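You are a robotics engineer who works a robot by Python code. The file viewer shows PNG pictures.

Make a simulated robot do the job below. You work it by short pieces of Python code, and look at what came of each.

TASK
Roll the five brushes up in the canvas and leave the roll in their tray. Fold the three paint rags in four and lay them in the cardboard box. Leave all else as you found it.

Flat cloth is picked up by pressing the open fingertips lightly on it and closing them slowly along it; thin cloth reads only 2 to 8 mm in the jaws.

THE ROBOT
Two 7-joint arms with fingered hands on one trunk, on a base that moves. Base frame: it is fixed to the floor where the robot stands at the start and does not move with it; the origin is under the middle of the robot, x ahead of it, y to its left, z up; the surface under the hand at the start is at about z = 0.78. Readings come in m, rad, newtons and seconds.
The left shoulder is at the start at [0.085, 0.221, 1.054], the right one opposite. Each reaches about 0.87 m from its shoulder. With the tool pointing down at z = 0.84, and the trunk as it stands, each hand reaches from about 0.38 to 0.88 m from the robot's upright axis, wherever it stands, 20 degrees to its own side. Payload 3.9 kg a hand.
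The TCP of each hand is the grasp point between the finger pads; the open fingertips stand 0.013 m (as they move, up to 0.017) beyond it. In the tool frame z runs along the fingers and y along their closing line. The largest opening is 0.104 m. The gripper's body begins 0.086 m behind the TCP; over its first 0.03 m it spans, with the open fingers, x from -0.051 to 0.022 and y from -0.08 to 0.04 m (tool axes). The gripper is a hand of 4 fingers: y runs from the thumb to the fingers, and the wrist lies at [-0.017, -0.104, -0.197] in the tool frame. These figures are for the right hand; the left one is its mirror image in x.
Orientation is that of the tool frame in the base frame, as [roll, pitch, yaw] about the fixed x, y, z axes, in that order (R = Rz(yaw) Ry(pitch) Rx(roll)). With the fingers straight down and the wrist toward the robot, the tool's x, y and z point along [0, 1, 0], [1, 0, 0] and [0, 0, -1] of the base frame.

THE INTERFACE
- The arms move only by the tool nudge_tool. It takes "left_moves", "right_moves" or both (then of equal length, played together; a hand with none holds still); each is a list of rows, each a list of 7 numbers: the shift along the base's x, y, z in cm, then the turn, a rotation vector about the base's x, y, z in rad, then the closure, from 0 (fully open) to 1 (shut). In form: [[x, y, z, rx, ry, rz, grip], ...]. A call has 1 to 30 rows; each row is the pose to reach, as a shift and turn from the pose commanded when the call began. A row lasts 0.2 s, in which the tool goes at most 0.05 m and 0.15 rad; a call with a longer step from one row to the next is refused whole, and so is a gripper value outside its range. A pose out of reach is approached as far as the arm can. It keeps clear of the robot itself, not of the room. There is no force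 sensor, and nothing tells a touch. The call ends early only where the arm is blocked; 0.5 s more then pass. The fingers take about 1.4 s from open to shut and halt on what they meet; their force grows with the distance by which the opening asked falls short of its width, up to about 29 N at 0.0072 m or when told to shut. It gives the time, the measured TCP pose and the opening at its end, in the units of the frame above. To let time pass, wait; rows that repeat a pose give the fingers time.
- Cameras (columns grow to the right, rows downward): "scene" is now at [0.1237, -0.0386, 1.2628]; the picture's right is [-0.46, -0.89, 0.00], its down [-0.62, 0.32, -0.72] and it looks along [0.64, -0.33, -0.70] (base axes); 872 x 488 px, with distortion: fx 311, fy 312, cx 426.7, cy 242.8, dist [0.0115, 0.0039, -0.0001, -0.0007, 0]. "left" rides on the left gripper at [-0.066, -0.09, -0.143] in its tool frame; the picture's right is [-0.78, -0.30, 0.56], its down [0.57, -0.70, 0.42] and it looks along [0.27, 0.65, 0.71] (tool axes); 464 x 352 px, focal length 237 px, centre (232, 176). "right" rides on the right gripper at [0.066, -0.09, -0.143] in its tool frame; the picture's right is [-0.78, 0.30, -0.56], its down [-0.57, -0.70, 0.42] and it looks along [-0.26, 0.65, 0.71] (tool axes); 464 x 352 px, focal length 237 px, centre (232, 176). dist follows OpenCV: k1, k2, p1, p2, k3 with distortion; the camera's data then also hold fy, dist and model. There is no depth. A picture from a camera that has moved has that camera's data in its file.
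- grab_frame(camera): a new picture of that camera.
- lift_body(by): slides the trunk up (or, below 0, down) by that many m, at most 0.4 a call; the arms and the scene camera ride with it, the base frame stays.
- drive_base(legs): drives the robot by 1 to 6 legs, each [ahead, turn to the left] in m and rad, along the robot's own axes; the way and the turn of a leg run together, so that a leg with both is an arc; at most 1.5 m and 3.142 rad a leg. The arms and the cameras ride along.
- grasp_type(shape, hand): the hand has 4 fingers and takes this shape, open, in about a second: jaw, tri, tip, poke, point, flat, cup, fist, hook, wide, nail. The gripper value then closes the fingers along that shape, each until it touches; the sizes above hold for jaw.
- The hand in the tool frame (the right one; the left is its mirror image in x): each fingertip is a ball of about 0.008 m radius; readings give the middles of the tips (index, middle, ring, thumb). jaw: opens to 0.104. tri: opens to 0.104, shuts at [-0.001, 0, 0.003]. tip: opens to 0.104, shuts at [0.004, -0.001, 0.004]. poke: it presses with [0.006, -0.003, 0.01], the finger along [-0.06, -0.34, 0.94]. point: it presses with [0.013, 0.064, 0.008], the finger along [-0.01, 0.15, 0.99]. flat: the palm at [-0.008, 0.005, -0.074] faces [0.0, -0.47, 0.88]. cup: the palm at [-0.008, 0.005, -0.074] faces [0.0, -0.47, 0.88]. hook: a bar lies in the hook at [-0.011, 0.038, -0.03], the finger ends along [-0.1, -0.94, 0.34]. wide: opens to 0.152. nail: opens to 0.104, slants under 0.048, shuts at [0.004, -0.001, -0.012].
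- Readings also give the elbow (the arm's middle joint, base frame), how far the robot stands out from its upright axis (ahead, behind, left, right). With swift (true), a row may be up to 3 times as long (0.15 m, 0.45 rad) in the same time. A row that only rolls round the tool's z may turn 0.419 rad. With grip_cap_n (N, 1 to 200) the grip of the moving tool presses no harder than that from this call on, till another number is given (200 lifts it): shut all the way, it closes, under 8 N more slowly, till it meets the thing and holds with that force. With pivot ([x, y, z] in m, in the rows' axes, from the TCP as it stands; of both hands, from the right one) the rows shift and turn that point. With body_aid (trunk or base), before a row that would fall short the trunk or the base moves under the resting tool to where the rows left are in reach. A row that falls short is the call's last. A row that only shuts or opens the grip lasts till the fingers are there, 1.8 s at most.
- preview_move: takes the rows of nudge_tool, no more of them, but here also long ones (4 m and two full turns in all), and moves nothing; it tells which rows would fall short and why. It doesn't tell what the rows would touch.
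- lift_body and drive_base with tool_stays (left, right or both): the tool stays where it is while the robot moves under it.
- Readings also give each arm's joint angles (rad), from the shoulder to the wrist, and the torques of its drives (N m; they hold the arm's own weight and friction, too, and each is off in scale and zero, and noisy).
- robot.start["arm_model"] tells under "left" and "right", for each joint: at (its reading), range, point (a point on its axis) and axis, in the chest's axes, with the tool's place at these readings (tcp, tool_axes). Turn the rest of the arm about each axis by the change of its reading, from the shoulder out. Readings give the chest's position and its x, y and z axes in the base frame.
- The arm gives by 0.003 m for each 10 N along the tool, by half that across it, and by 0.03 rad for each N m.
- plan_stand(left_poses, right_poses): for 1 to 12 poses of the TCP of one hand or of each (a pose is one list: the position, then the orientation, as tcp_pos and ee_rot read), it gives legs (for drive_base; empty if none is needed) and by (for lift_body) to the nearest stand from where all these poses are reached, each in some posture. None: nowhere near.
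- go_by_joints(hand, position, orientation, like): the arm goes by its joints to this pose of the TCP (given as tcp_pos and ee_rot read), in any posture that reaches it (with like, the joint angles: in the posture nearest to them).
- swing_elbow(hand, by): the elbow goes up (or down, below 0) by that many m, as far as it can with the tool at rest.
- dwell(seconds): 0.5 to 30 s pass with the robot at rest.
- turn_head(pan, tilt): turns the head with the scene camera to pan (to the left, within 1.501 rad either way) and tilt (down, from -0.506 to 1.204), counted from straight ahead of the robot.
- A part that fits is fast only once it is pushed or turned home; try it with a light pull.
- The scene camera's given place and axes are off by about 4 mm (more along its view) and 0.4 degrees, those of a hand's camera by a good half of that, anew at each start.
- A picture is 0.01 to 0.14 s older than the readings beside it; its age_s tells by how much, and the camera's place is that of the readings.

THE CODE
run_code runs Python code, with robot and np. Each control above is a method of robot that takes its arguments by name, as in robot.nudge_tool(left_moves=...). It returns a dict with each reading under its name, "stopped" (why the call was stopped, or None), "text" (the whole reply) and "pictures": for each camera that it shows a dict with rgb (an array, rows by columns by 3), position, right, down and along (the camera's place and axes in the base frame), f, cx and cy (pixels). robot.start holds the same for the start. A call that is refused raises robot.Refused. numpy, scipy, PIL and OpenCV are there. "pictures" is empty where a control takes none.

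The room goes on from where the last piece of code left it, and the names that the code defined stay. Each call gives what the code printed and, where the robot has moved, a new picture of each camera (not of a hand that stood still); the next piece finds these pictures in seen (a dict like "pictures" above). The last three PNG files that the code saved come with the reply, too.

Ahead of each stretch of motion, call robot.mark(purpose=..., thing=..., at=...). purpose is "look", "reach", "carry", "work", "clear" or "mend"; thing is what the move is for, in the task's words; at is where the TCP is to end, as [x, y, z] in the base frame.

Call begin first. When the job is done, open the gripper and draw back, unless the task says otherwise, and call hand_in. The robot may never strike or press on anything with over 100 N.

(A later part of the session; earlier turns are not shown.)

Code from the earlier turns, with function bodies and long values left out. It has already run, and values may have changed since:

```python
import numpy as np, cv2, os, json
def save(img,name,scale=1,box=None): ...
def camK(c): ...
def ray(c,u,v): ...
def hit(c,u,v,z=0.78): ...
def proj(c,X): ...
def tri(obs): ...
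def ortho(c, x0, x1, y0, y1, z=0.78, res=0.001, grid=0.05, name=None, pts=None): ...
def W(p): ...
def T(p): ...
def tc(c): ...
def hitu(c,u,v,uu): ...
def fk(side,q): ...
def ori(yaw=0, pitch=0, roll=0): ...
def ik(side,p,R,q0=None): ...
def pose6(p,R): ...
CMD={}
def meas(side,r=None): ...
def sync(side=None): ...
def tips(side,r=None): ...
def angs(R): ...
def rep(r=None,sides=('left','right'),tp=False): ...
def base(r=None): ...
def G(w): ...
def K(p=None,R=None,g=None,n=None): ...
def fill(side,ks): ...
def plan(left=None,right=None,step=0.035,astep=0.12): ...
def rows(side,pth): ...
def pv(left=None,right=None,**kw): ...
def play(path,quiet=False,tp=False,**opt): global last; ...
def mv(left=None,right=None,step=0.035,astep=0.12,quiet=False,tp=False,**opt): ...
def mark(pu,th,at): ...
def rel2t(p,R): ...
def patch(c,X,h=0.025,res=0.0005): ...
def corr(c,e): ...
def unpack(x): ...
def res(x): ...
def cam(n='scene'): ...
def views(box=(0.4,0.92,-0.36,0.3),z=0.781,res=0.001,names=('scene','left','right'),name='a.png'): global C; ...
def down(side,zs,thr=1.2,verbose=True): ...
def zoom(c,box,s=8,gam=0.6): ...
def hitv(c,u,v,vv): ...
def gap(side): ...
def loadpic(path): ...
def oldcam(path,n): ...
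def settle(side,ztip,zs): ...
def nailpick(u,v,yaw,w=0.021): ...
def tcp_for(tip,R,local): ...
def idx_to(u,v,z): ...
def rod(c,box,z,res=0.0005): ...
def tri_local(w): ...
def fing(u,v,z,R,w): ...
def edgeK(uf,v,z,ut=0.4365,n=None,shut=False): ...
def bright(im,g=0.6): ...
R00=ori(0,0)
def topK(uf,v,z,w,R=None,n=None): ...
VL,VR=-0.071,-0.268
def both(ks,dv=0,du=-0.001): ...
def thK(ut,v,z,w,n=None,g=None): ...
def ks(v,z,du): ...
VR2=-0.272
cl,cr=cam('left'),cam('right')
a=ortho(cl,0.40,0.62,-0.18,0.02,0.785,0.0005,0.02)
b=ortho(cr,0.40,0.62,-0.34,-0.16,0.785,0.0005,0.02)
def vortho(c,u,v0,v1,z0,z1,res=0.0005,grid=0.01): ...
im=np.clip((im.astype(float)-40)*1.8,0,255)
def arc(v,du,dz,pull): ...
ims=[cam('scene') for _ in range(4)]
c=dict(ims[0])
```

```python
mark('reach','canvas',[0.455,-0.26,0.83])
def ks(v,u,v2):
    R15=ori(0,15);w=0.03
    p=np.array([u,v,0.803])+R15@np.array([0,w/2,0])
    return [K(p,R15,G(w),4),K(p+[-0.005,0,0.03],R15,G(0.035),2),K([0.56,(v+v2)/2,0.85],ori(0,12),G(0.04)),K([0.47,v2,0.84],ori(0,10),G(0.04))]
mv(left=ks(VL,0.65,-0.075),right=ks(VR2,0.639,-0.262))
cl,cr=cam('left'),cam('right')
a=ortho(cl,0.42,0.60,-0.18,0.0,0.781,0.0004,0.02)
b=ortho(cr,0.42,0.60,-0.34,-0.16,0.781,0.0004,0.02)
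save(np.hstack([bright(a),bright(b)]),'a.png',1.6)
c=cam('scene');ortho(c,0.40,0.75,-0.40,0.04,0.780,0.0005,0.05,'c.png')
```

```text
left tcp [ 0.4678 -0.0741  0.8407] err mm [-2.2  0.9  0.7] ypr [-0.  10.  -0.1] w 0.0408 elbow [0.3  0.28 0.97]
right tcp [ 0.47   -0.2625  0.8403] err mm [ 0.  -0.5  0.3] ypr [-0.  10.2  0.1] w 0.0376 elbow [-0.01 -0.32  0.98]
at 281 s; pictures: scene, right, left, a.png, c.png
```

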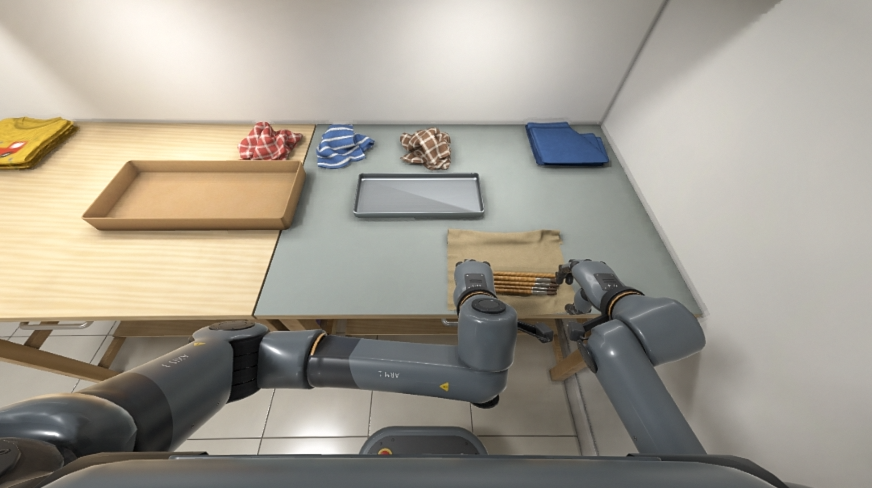

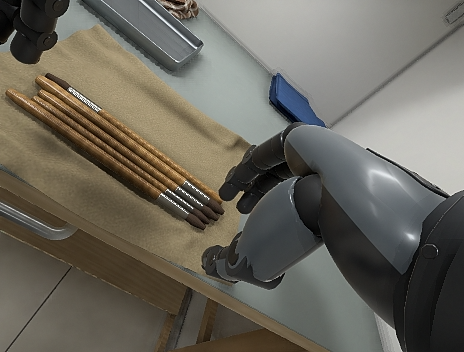

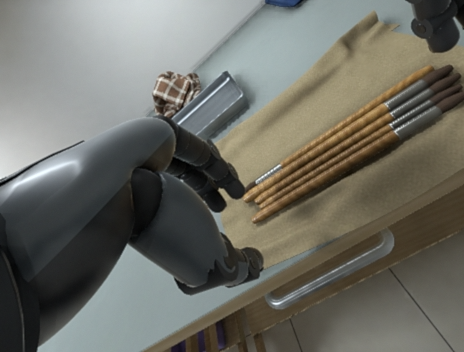

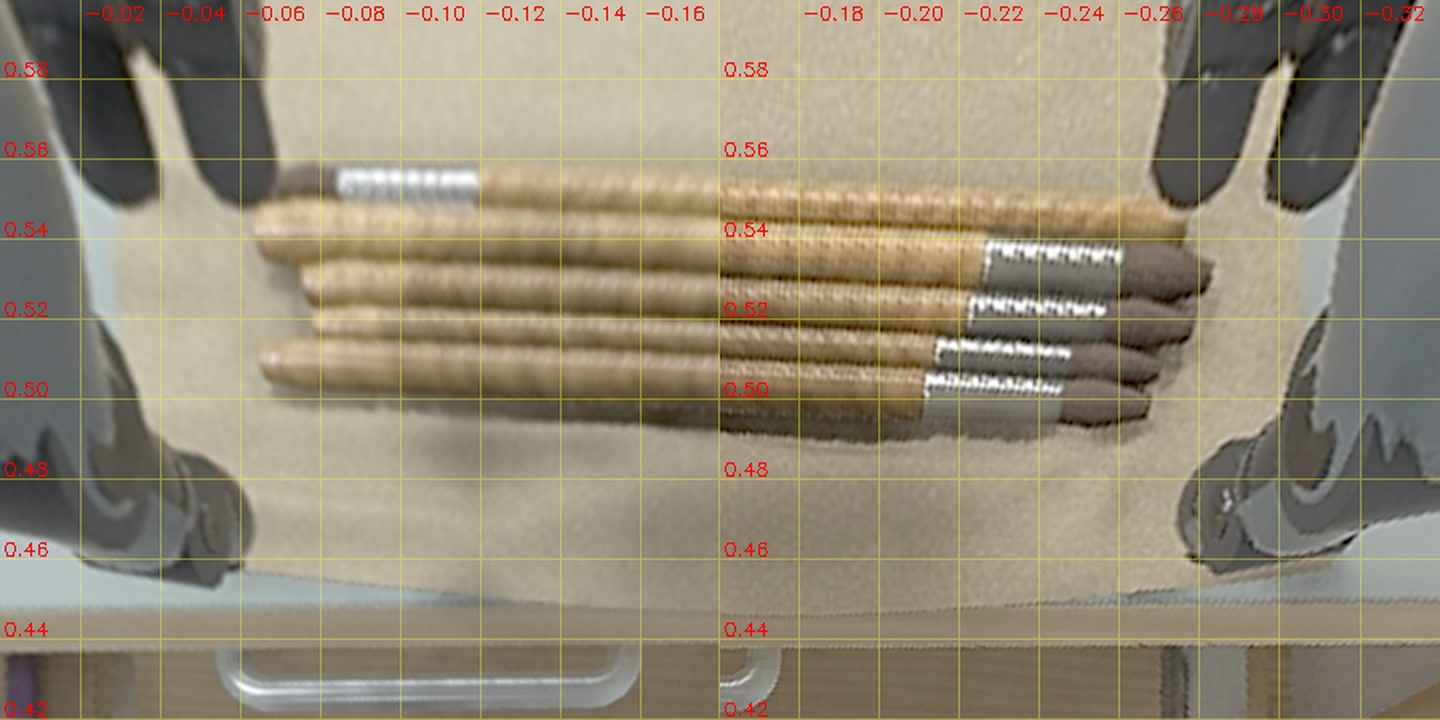

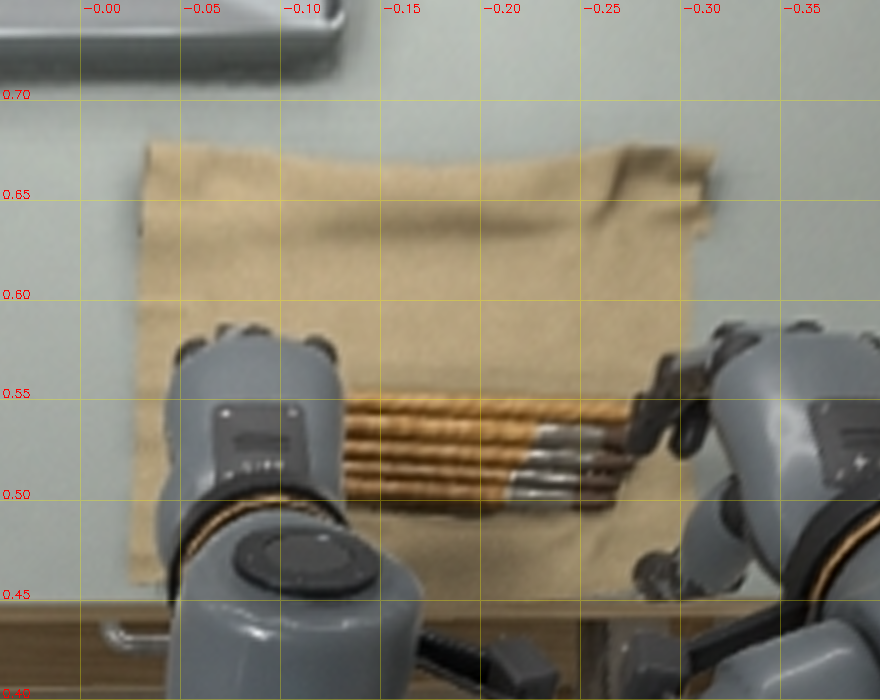

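```python
VL,VR=-0.078,-0.261
R2=ori(0,1.5)
def ks(v,ut,uf,z,d):
    w=uf-ut-0.016; uc=(ut+uf)/2
    return [K([uc,v,0.815],R2,G(w),4),K([uc,v,0.797],R2,G(w),2),K([uc,v,z],R2,G(w),2),K(n=1),K([uc-d,v,z],R2,G(w),7)]
L=ks(VL,0.474,0.566,0.7900,0.019);R=ks(VR,0.468,0.559,0.7893,0.016)
mark('work','canvas',R[-1]['p'])
mv(left=L,right=R,tp=True)
cl,cr=cam('left'),cam('right')
a=ortho(cl,0.42,0.60,-0.18,0.0,0.781,0.0004,0.02)
b=ortho(cr,0.42,0.60,-0.34,-0.16,0.781,0.0004,0.02)
save(np.hstack([bright(a),bright(b)]),'a.png',1.6)
c=cam('scene');ortho(c,0.40,0.75,-0.40,0.04,0.780,0.0005,0.05,'c.png')
```

```text
left tcp [ 0.5021 -0.077   0.7936] err mm [1.1 1.  3.6] ypr [ 0.   1.1 -0.2] w 0.0778 elbow [0.31 0.28 0.97]
   tips [[0.5483, -0.0878, 0.791], [0.5481, -0.066, 0.7903], [0.4942, -0.0471, 0.8471], [0.4539, -0.0775, 0.7901]] 
   q [0.581, 0.251, -1.351, 1.745, -0.061, -1.539, 1.524] tau [6.1, -2.31, 4.19, 5.56, -0.3, 0.05, 0.15]
right tcp [ 0.5005 -0.2596  0.7928] err mm [3.  1.4 3.5] ypr [0.  1.5 0.1] w 0.0759 elbow [ 0.05 -0.33  0.96]
   tips [[0.5447, -0.2484, 0.7901], [0.5451, -0.2704, 0.7897], [0.4918, -0.2896, 0.8466], [0.4543, -0.2584, 0.789]] 
   q [-0.377, 0.515, -0.229, 2.199, 0.145, -1.052, 0.417] tau [1.32, 2.23, 2.65, 8.16, -0.72, 0.0, -0.19]
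at 285 s; pictures: scene, right, left, a.png, c.png
```

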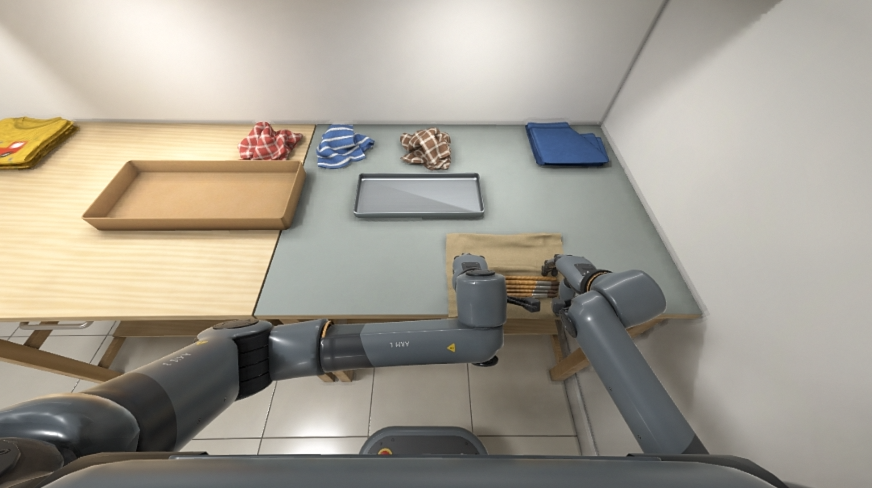

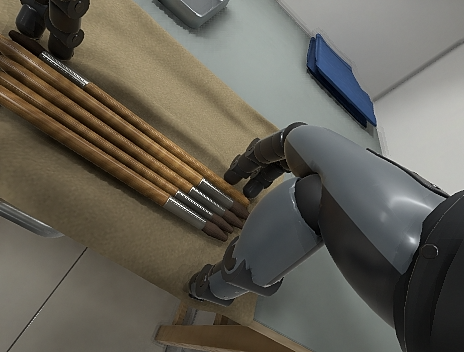

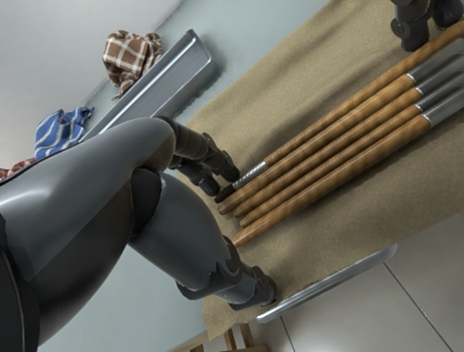

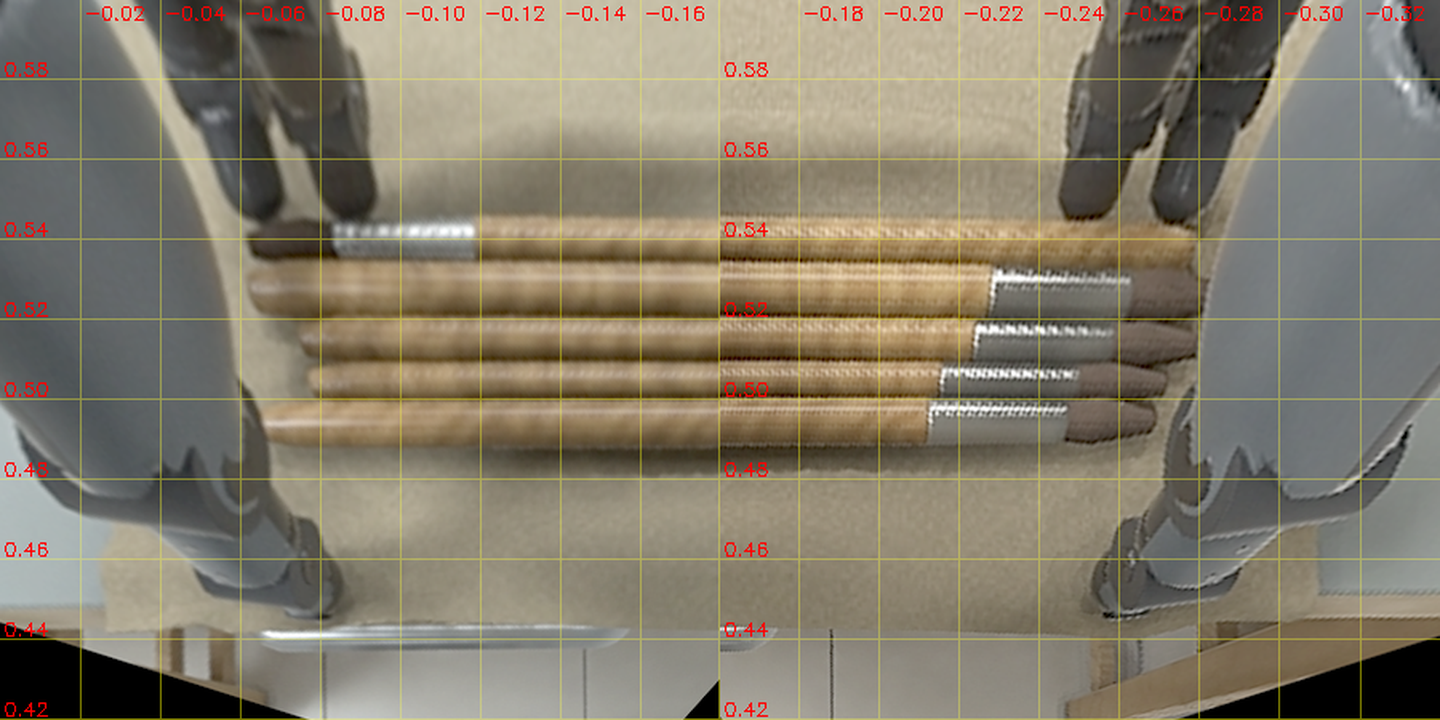

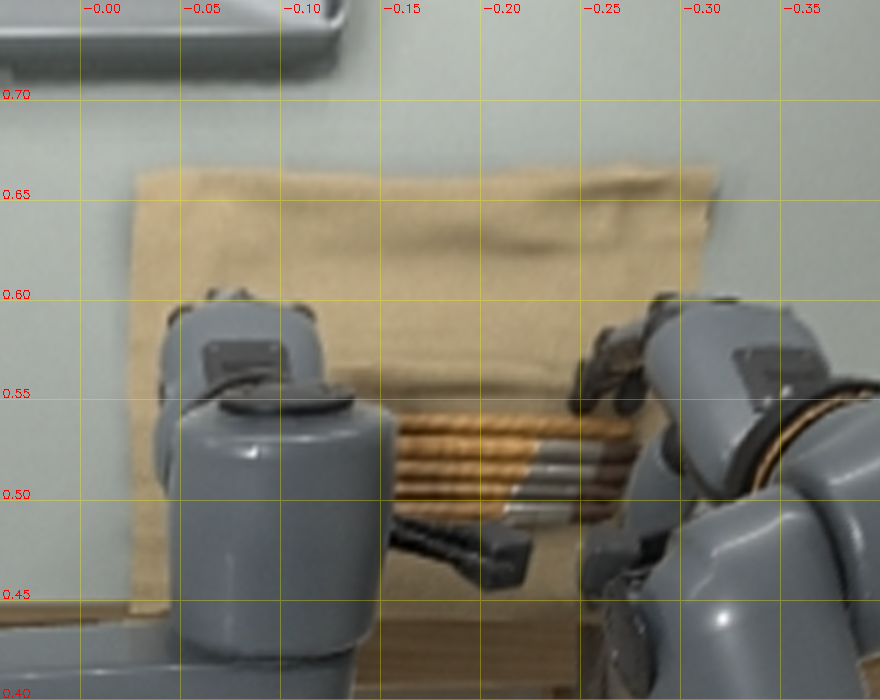

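```python
def thumbK(u,v,z,R,w,n=None,g=None):
    return K(np.array([u,v,z])-R@np.array([0,-w/2-0.008,0.003]),R,G(w) if g is None else g,n)
UE={'left':0.448,'right':0.450}
R42=ori(0,42)
def ks(s,v):
    ue=UE[s];p=CMD[s][0]
    return [K(p+[0.002,0,0.018],R2,None,2),thumbK(ue-0.02,v,0.80,ori(0,20),0.045,3),thumbK(ue-0.022,v,0.768,R42,0.028,4),thumbK(ue-0.010,v,0.765,R42,0.028,2)]
L,R=ks('left',VL),ks('right',VR)
o=pv(left=L,right=R)
```

```text
every row is in reach
left fingertips at the last pose, as now bent (base frame): [[0.457, -0.196, 0.809], [0.462, -0.174, 0.809], [0.39, -0.138, 0.817], [0.39, -0.169, 0.747]]
right fingertips at the last pose, as now bent (base frame): [[0.424, -0.353, 0.81], [0.419, -0.374, 0.81], [0.339, -0.376, 0.818], [0.354, -0.347, 0.748]]
at 285 s; pictures: scene
```

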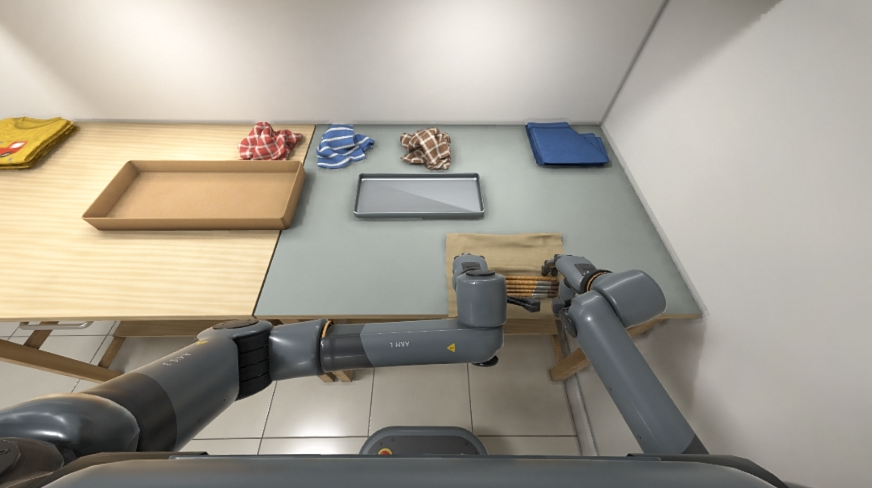

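```python
mark('reach','canvas',R[-1]['p'])
mv(left=L,right=R,tp=True)
cl,cr=cam('left'),cam('right')
save(np.hstack([zoom(cl,(170,140,330,300),5),zoom(cr,(134,140,294,300),5)]),'a.png')
```

```text
left tcp [ 0.4516 -0.0784  0.7824] err mm [-0.8 -0.4  0.4] ypr [ 0.1 41.8 -0.1] w 0.0283 elbow [0.28 0.27 0.96]
   tips [[0.4706, -0.0868, 0.7947], [0.4706, -0.0676, 0.7939], [0.4105, -0.0487, 0.8178], [0.4367, -0.0788, 0.765]] 
   q [0.545, 0.201, -1.794, 1.501, -0.817, -1.698, 1.997] tau [6.23, -3.5, 5.32, 5.45, -1.04, -0.19, 0.26]
right tcp [ 0.4558 -0.2621  0.7828] err mm [ 1.5 -1.1  0.8] ypr [-0. 42.  0.] w 0.0291 elbow [-0.07 -0.2   0.99]
   tips [[0.4753, -0.2539, 0.7944], [0.4745, -0.2735, 0.7949], [0.415, -0.2925, 0.8174], [0.4405, -0.2622, 0.7644]] 
   q [-0.808, 0.113, -0.161, 2.012, -0.204, 0.161, 0.251] tau [-0.9, 0.54, 1.62, 12.37, -0.82, 0.96, -0.03]
at 287 s; pictures: scene, right, left, a.png
```

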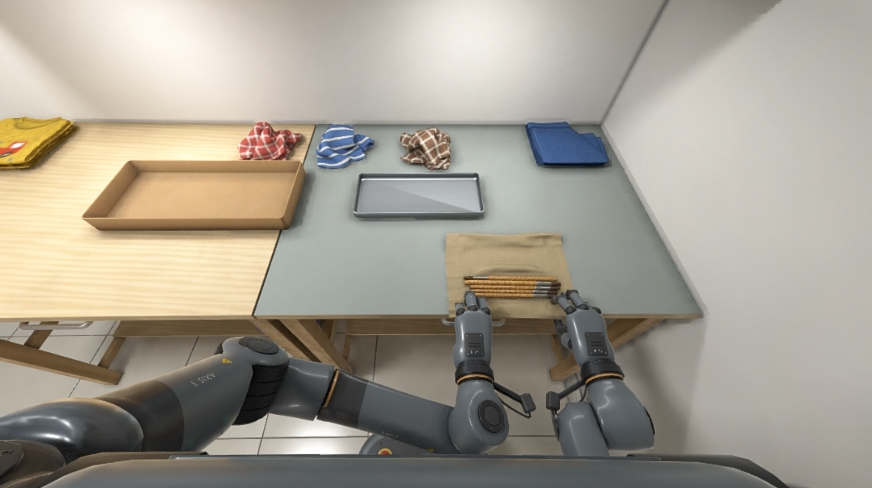

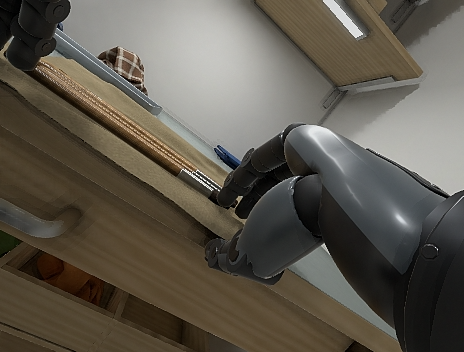

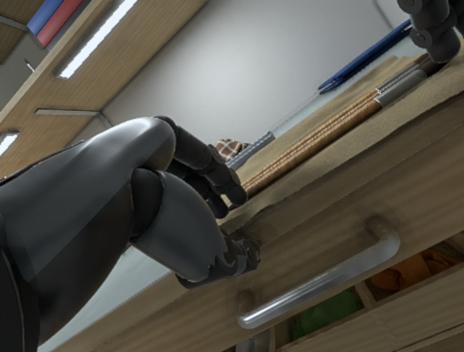

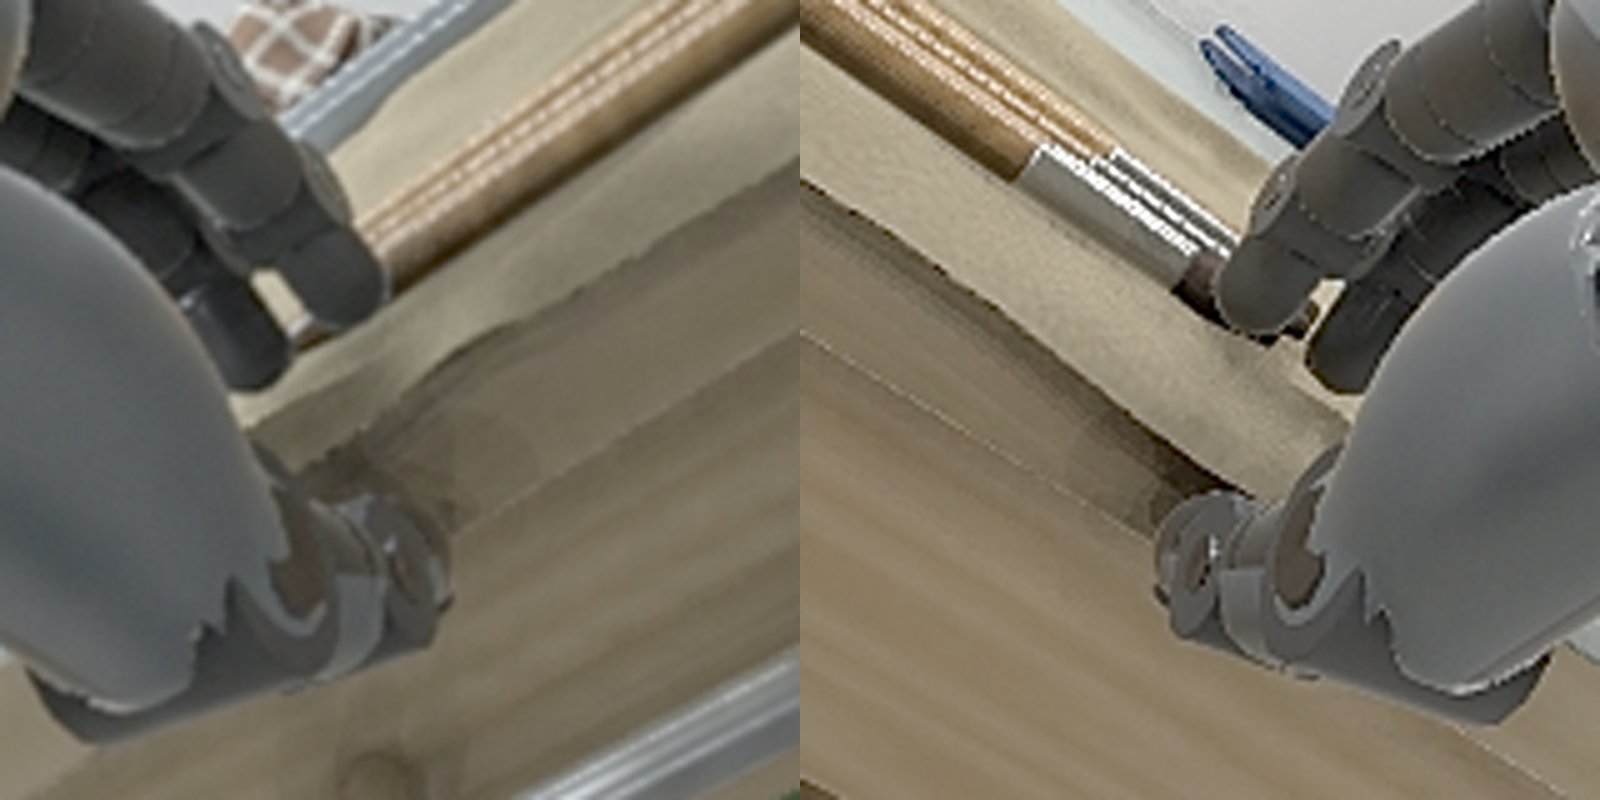

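```python
def ks(s,v,du):
    ue=UE[s]+du
    return [thumbK(ue-0.007,v,0.767,R42,0.028,2),thumbK(ue-0.007,v,0.778,R42,0.028,3),thumbK(ue-0.0045,v,0.784,R42,0.028,2),thumbK(ue+0.001,v,0.7868,R42,0.028,2),thumbK(ue+0.010,v,0.7872,R42,0.028,3)]
L,R=ks('left',VL,0.001),ks('right',VR,-0.0005)
mark('reach','canvas',R[-1]['p'])
mv(left=L,right=R,tp=True)
cl,cr=cam('left'),cam('right')
save(np.hstack([zoom(cl,(170,140,330,300),5),zoom(cr,(134,140,294,300),5)]),'a.png')
```

```text
left tcp [ 0.4631 -0.0793  0.8083] err mm [-10.3  -1.3   4.1] ypr [-0.  41.3 -0.1] w 0.027 elbow [0.3  0.27 0.96]
   tips [[0.4821, -0.0878, 0.8204], [0.4822, -0.0686, 0.8196], [0.4224, -0.0495, 0.8441], [0.4447, -0.0788, 0.7867]] 
   q [0.588, 0.227, -1.754, 1.578, -0.777, -1.693, 1.943] tau [8.79, 0.94, 9.18, 2.7, -0.74, -0.7, 0.17]
right tcp [ 0.4651 -0.2603  0.807 ] err mm [-8.7  0.7  2.8] ypr [ 0.  41.3  0. ] w 0.0292 elbow [-0.06 -0.21  0.98]
   tips [[0.4847, -0.2521, 0.8183], [0.484, -0.2717, 0.8189], [0.4248, -0.2907, 0.8421], [0.4462, -0.2613, 0.7857]] 
   q [-0.789, 0.133, -0.168, 2.082, -0.215, 0.054, 0.278] tau [4.31, -0.41, 1.04, 12.99, -0.91, 1.24, -0.14]
at 290 s; pictures: scene, right, left, a.png
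```

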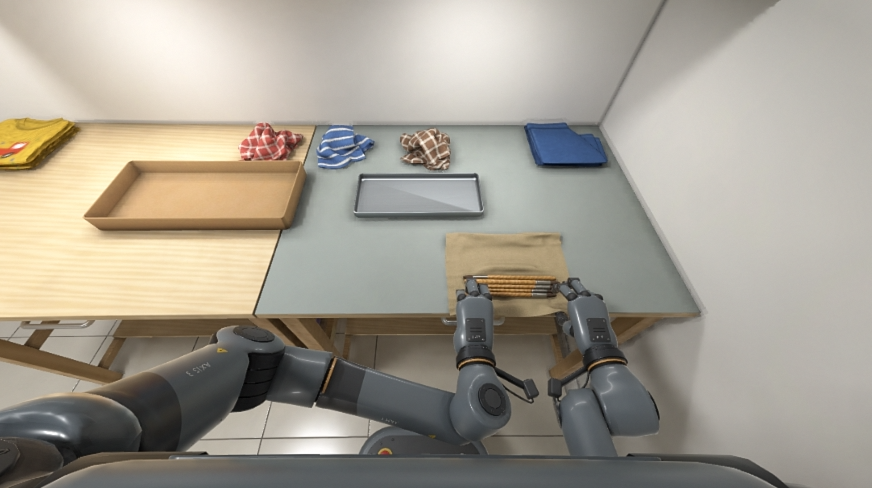

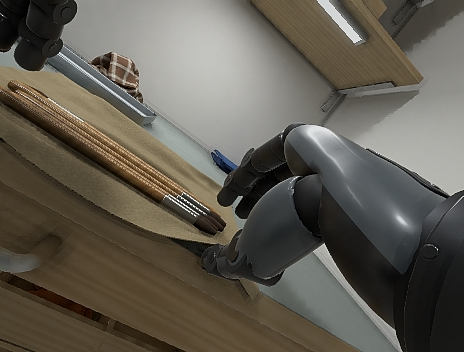

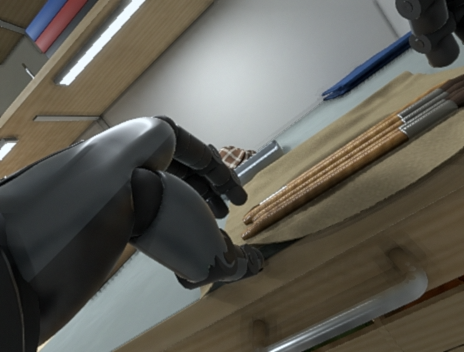

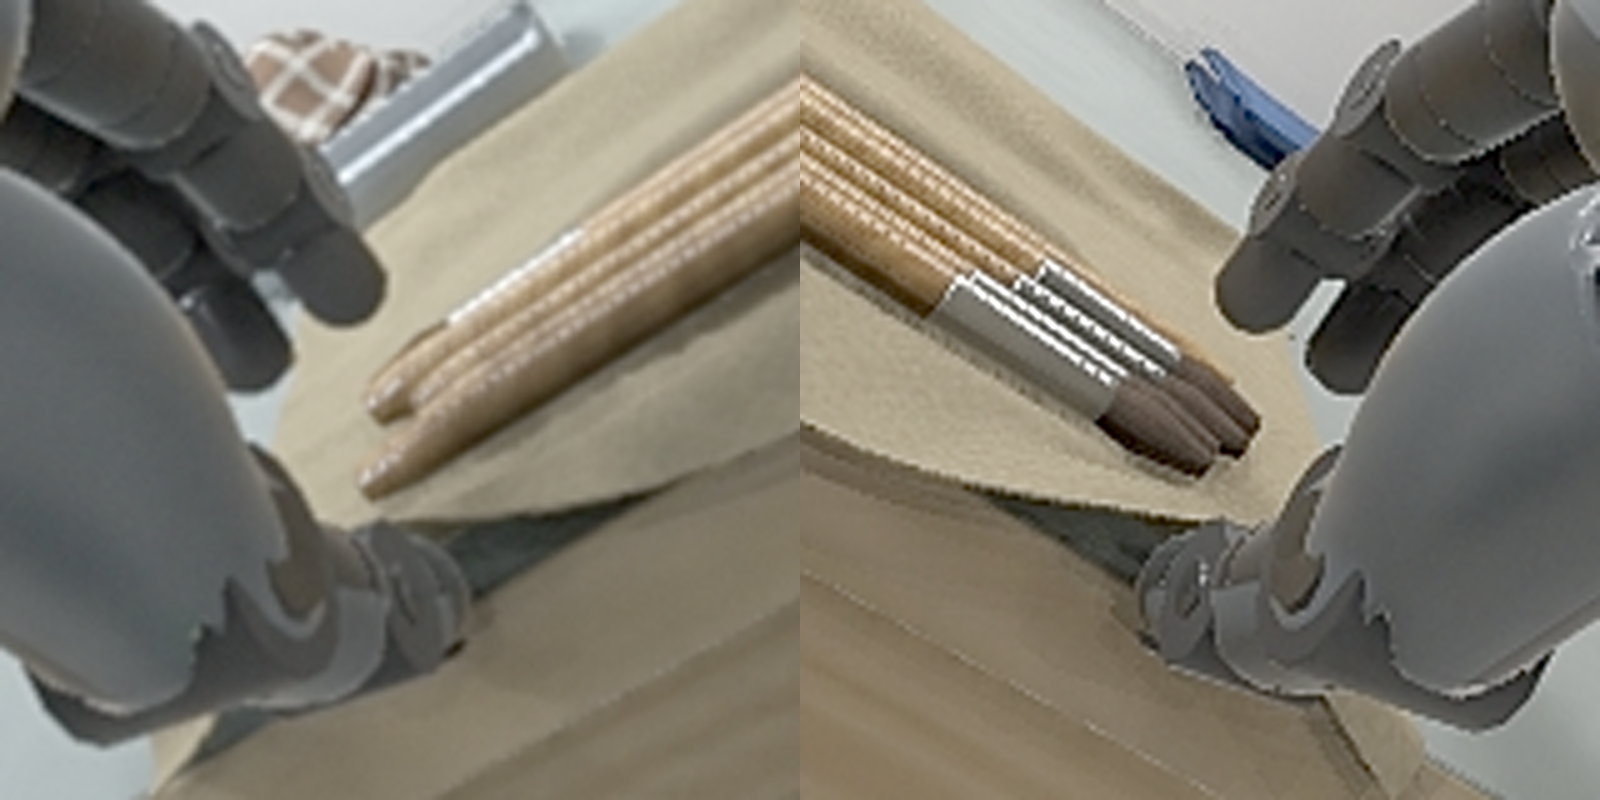

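```python
def ks(s,v,du,dz):
    ue=UE[s]+du
    return [thumbK(ue-0.002,v,0.7895+dz,R42,0.028,2),thumbK(ue+0.010,v,0.7897+dz,R42,0.028,3)]
L,R=ks('left',VL,0.001,0.0),ks('right',VR,-0.0005,0.0)
mv(left=L,right=R,tp=True)
cl,cr=cam('left'),cam('right')
save(np.hstack([zoom(cl,(170,140,330,300),5),zoom(cr,(134,140,294,300),5)]),'a.png')
```

```text
left tcp [ 0.4725 -0.078   0.8057] err mm [-0.8  0.  -1. ] ypr [ 0.1 41.9 -0.2] w 0.0267 elbow [0.3  0.27 0.96]
   tips [[0.4915, -0.0864, 0.818], [0.4915, -0.0672, 0.8172], [0.4314, -0.0482, 0.8411], [0.4574, -0.0782, 0.7885]] 
   q [0.588, 0.23, -1.745, 1.562, -0.785, -1.679, 1.948] tau [6.83, -2.57, 6.02, 5.58, -0.88, -0.3, 0.28]
right tcp [ 0.4648 -0.2609  0.8065] err mm [-9.1  0.1 -0.2] ypr [-0.3 40.5  0.1] w 0.0279 elbow [-0.06 -0.21  0.99]
   tips [[0.4845, -0.2528, 0.8176], [0.4837, -0.2724, 0.8181], [0.4247, -0.2912, 0.842], [0.4475, -0.2607, 0.7877]] 
   q [-0.796, 0.136, -0.168, 2.094, -0.213, 0.042, 0.281] tau [7.81, -1.84, 2.46, 16.82, -1.15, 2.35, -0.28]
at 292 s; pictures: scene, left, a.png
```

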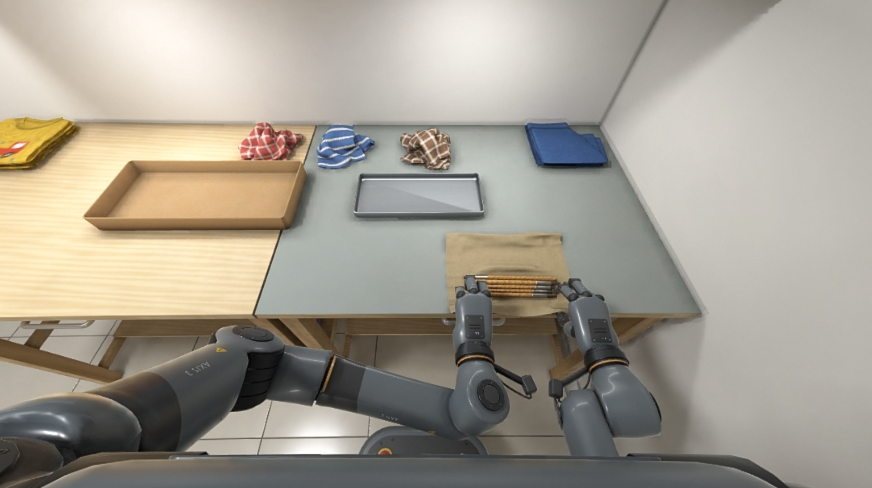

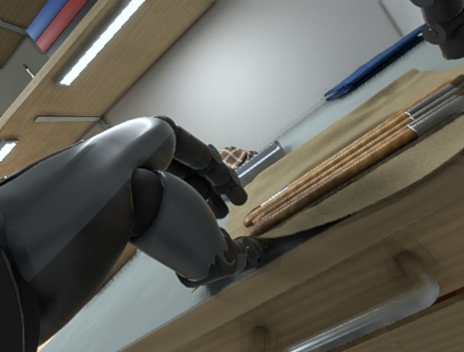

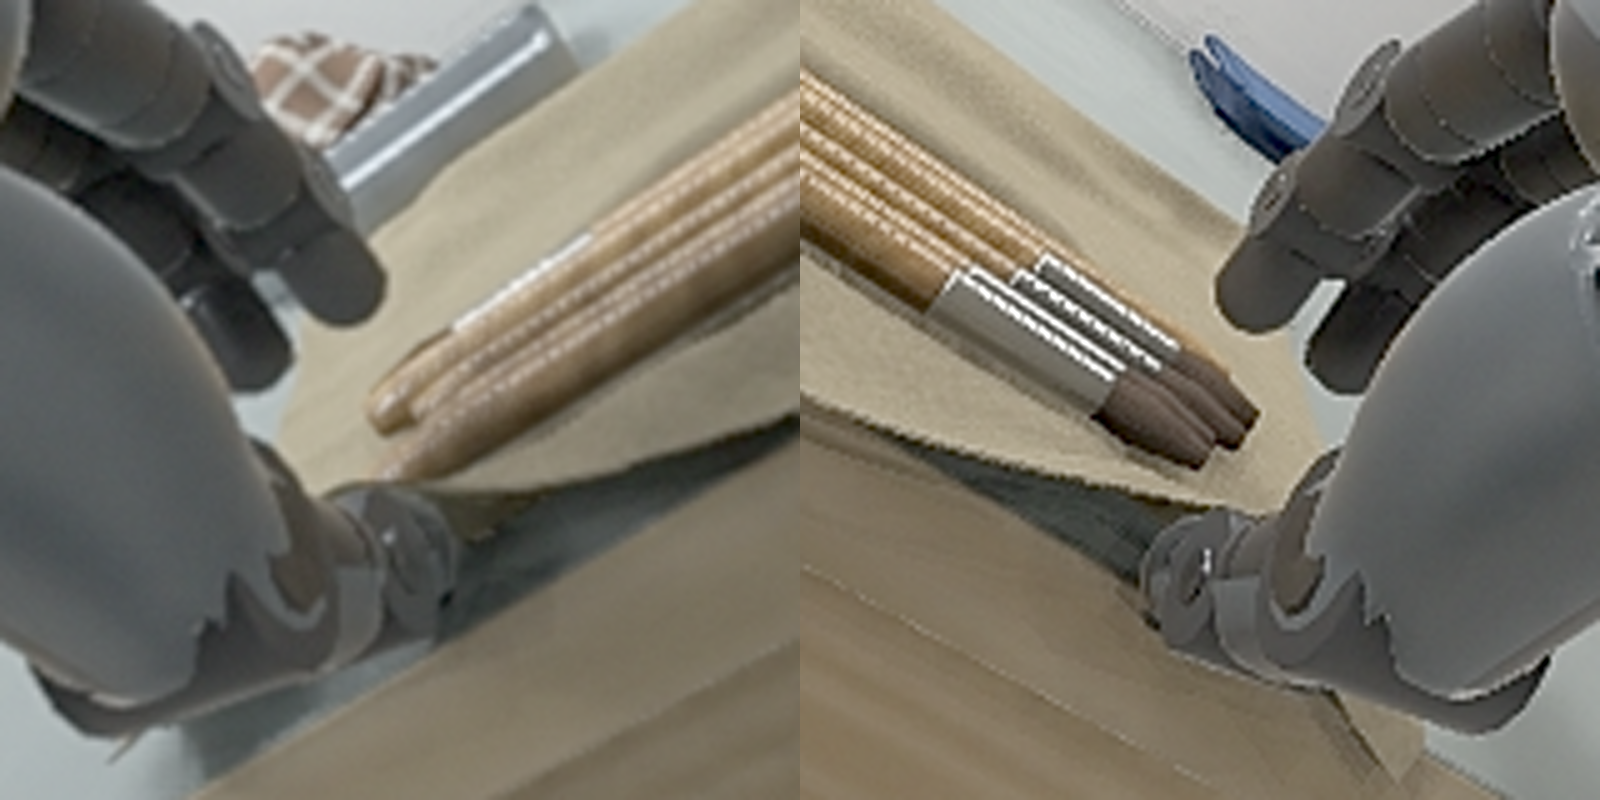

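```python
ue=UE['right']
mv(right=[thumbK(ue-0.006,VR,0.7905,R42,0.028,1),thumbK(ue-0.005,VR,0.7925,R42,0.028,2),thumbK(ue+0.010,VR,0.7912,R42,0.028,3)],tp=True)
cl,cr=cam('left'),cam('right')
save(np.hstack([zoom(cl,(170,140,330,300),5),zoom(cr,(134,140,294,300),5)]),'a.png')
c=cam('scene'); save(zoom(c,(420,240,610,350),6),'b.png')
```

```text
right tcp [ 0.4765 -0.2618  0.8081] err mm [ 2.1 -0.8 -0.1] ypr [ 0.1 41.9  0. ] w 0.0276 elbow [-0.06 -0.21  0.98]
   tips [[0.4959, -0.2536, 0.8196], [0.4952, -0.2732, 0.8202], [0.4358, -0.2923, 0.8428], [0.4611, -0.2624, 0.7902]] 
   q [-0.771, 0.134, -0.162, 2.077, -0.209, 0.061, 0.276] tau [0.4, -0.55, 1.31, 12.84, -1.0, 0.88, -0.04]
at 294 s; pictures: scene, right, a.png, b.png
```

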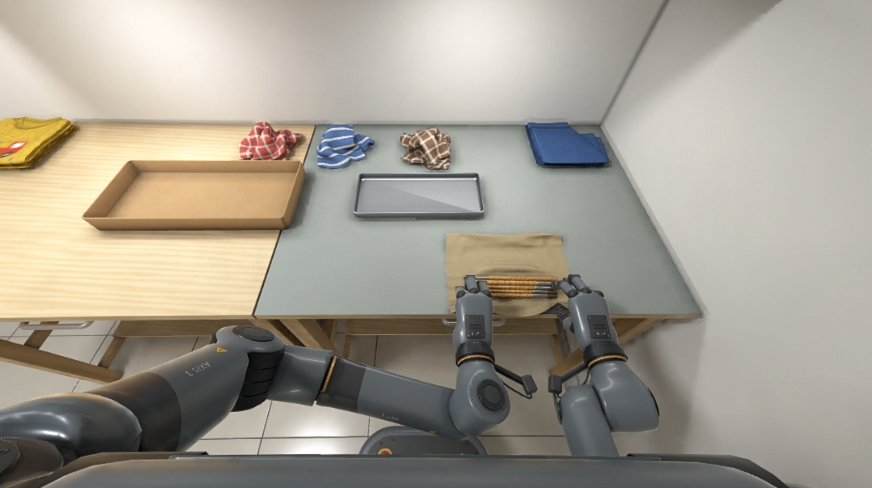

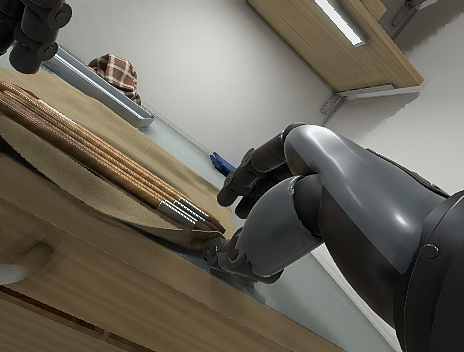

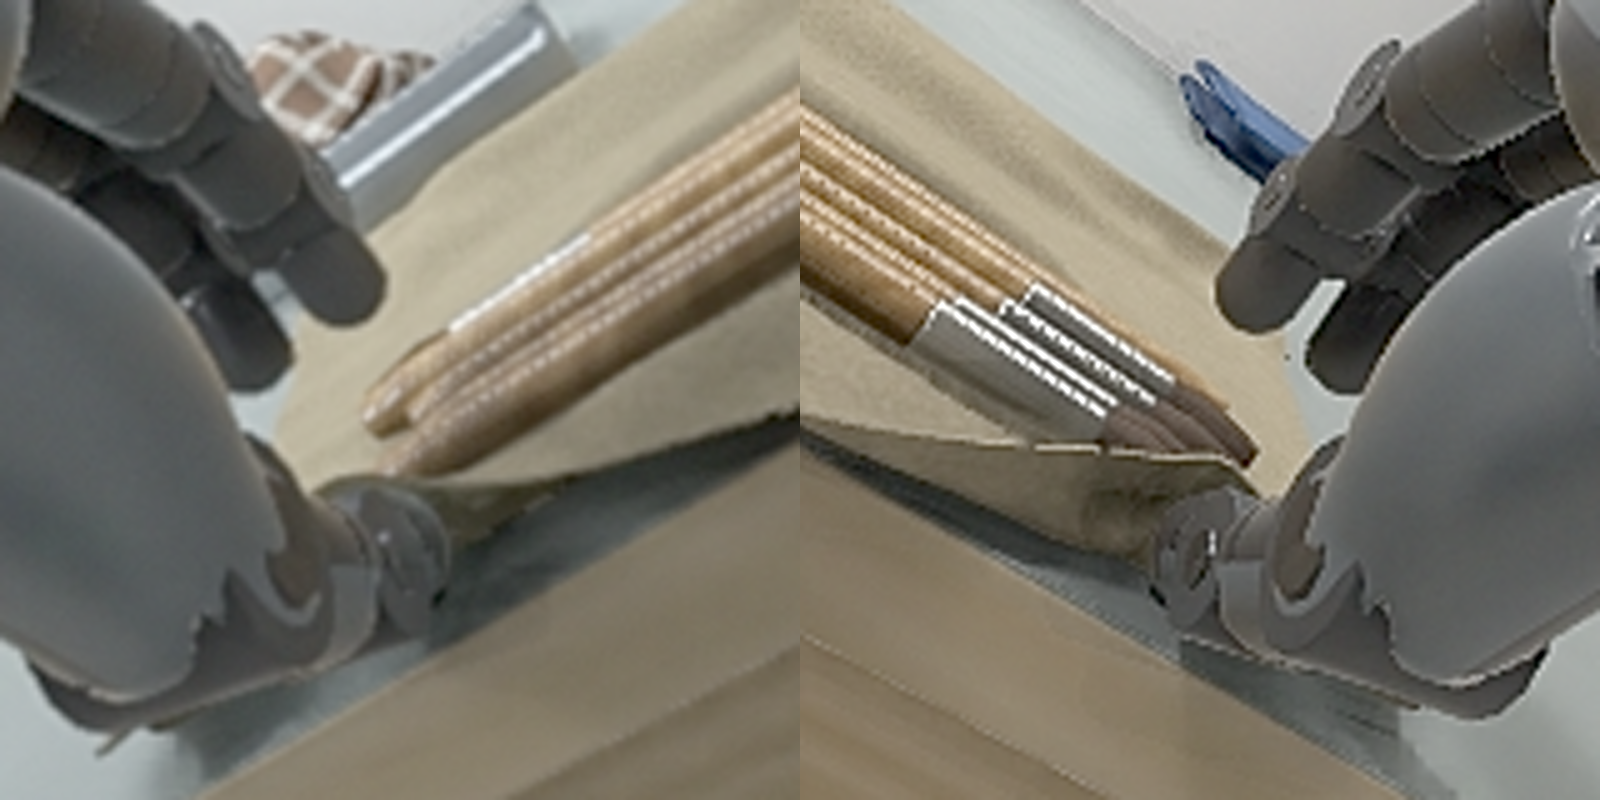

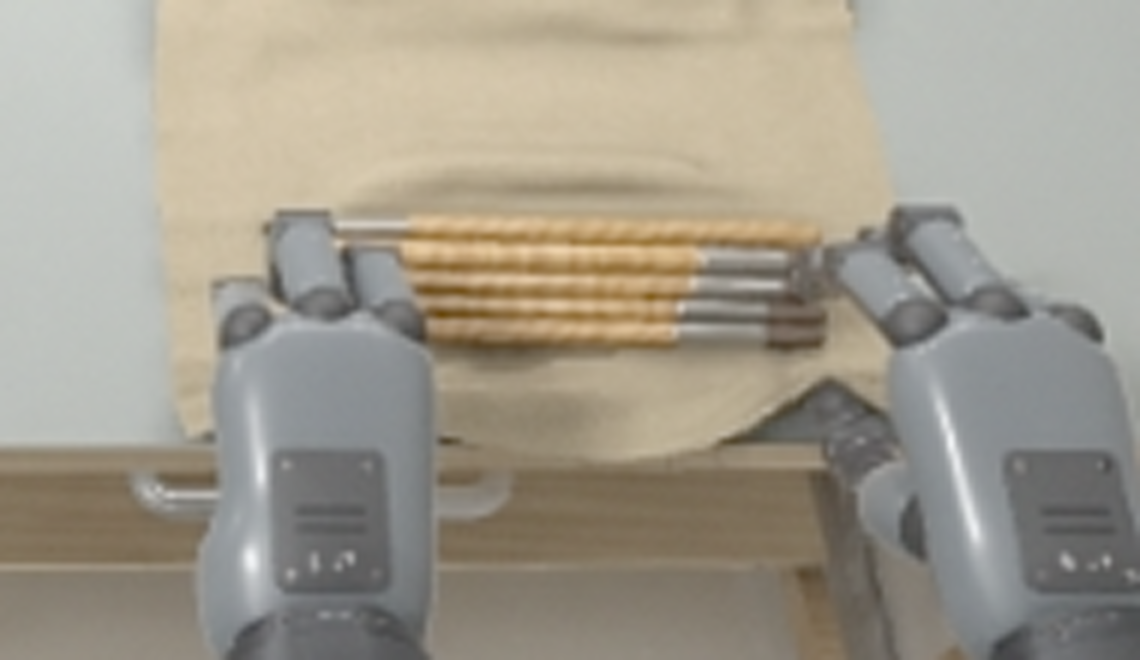

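```python
def ks(v,u,z):
    return [thumbK(u,v,z,ori(0,30),0.020,3),thumbK(u+0.001,v,z,ori(0,20),0.009,3),thumbK(u+0.001,v,z,ori(0,17),0.0,3,1.0),K(n=3)]
L,R=ks(VL,0.4635,0.7903),ks(VR,0.461,0.7905)
mv(left=L,right=R,tp=True)
cl,cr=cam('left'),cam('right')
save(np.hstack([zoom(cl,(170,140,330,300),5),zoom(cr,(134,140,294,300),5)]),'a.png')
```

```text
left tcp [ 0.4713 -0.0781  0.7944] err mm [ 0.  -0.1 -1.1] ypr [-0.  17.1  0.1] w 0.0019 elbow [0.3  0.28 0.97]
   tips [[0.4828, -0.0863, 0.7945], [0.4764, -0.0674, 0.7929], [0.4478, -0.0482, 0.8546], [0.4692, -0.0786, 0.7934]] 
   q [0.567, 0.272, -1.562, 1.758, -0.391, -1.592, 1.726] tau [7.54, -3.91, 6.09, 6.16, -1.26, -0.06, 0.24]
right tcp [ 0.4677 -0.2594  0.7969] err mm [-1.1  1.6  1.2] ypr [-0.1 17.2  0.1] w 0.0003 elbow [-0.03 -0.29  0.98]
   tips [[0.4742, -0.2528, 0.7934], [0.4715, -0.2701, 0.7942], [0.4433, -0.2888, 0.8553], [0.4626, -0.2612, 0.7922]] 
   q [-0.661, 0.393, -0.218, 2.248, -0.086, -0.606, 0.396] tau [1.06, 1.13, 3.08, 11.79, -1.07, 0.74, -0.13]
at 298 s; pictures: scene, right, left, a.png
```

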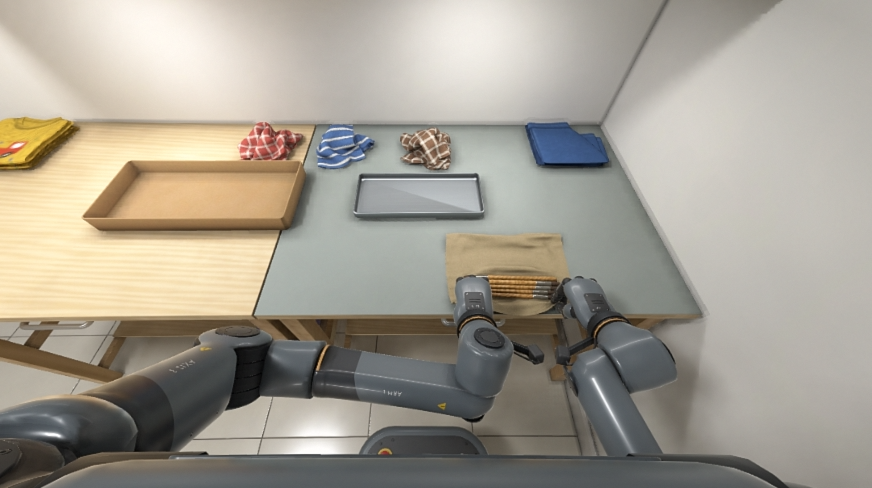

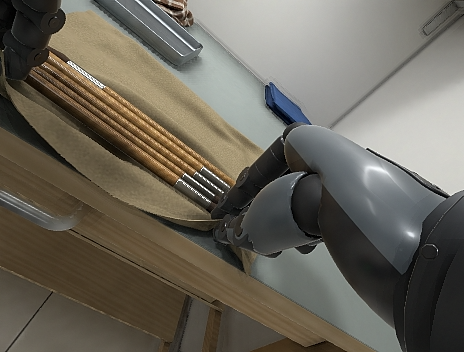

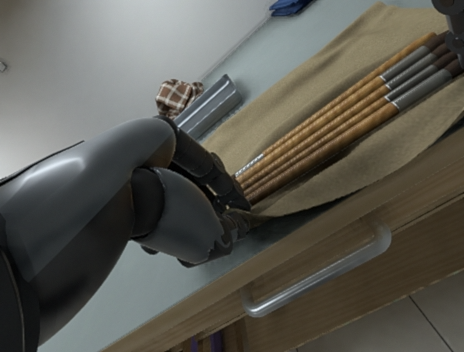

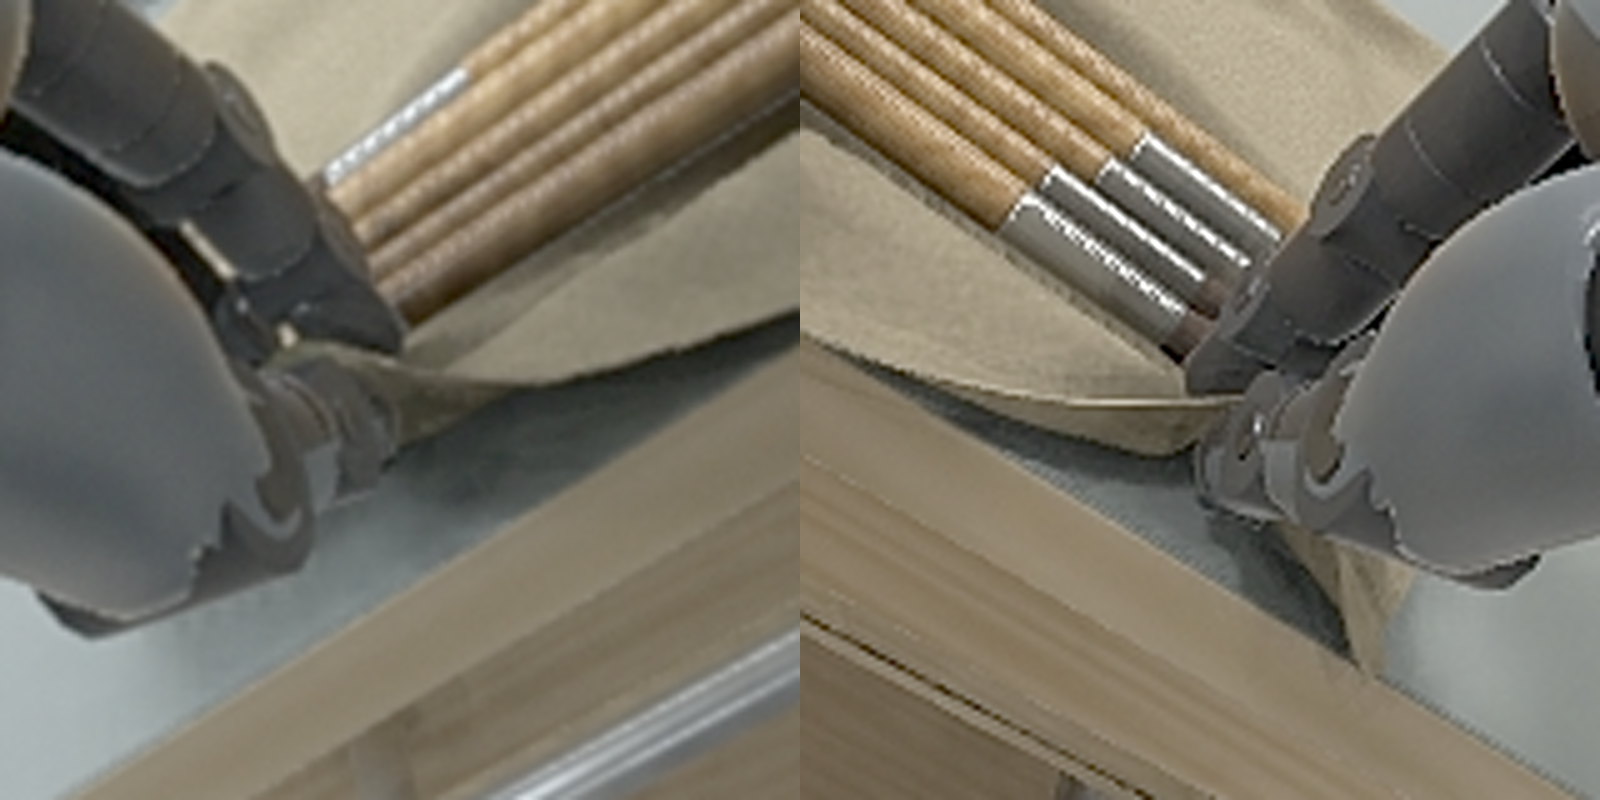

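```python
VL,VR=-0.075,-0.264
mark('work','canvas',[0.555,VR,0.81])
L,R=both([(0.480,0.811,12,1.0,4),(0.497,0.822,4,1.0,4),(0.522,0.823,-8,1.0,5)])
mv(left=L,right=R,tp=True)
cl,cr=cam('left'),cam('right')
save(np.hstack([bright(cl['rgb']),bright(cr['rgb'])]),'b.png',1.6)
```

```text
left tcp [ 0.5222 -0.0749  0.8223] err mm [ 0.2  0.1 -0.7] ypr [ 0.1 -8.   0.2] w 0.0019 elbow [0.33 0.26 0.98]
   tips [[0.5318, -0.0831, 0.816], [0.5261, -0.0642, 0.8188], [0.5263, -0.0451, 0.8868], [0.5198, -0.0754, 0.8223]] 
   q [0.649, 0.225, -1.204, 1.742, 0.178, -1.611, 1.393] tau [11.03, -2.88, 6.5, 5.98, -1.36, 0.32, 0.19]
right tcp [ 0.523  -0.2643  0.8241] err mm [ 2.  -0.3  1.1] ypr [-0.2 -8.2  0.1] w 0.0003 elbow [ 0.11 -0.36  0.96]
   tips [[0.5274, -0.2577, 0.8181], [0.5252, -0.275, 0.82], [0.5269, -0.2945, 0.8881], [0.518, -0.2659, 0.8221]] 
   q [-0.168, 0.602, -0.209, 2.175, 0.346, -1.353, 0.449] tau [6.8, 4.41, 5.57, 11.07, -1.22, 0.6, -0.07]
at 301 s; pictures: scene, right, left, b.png
```

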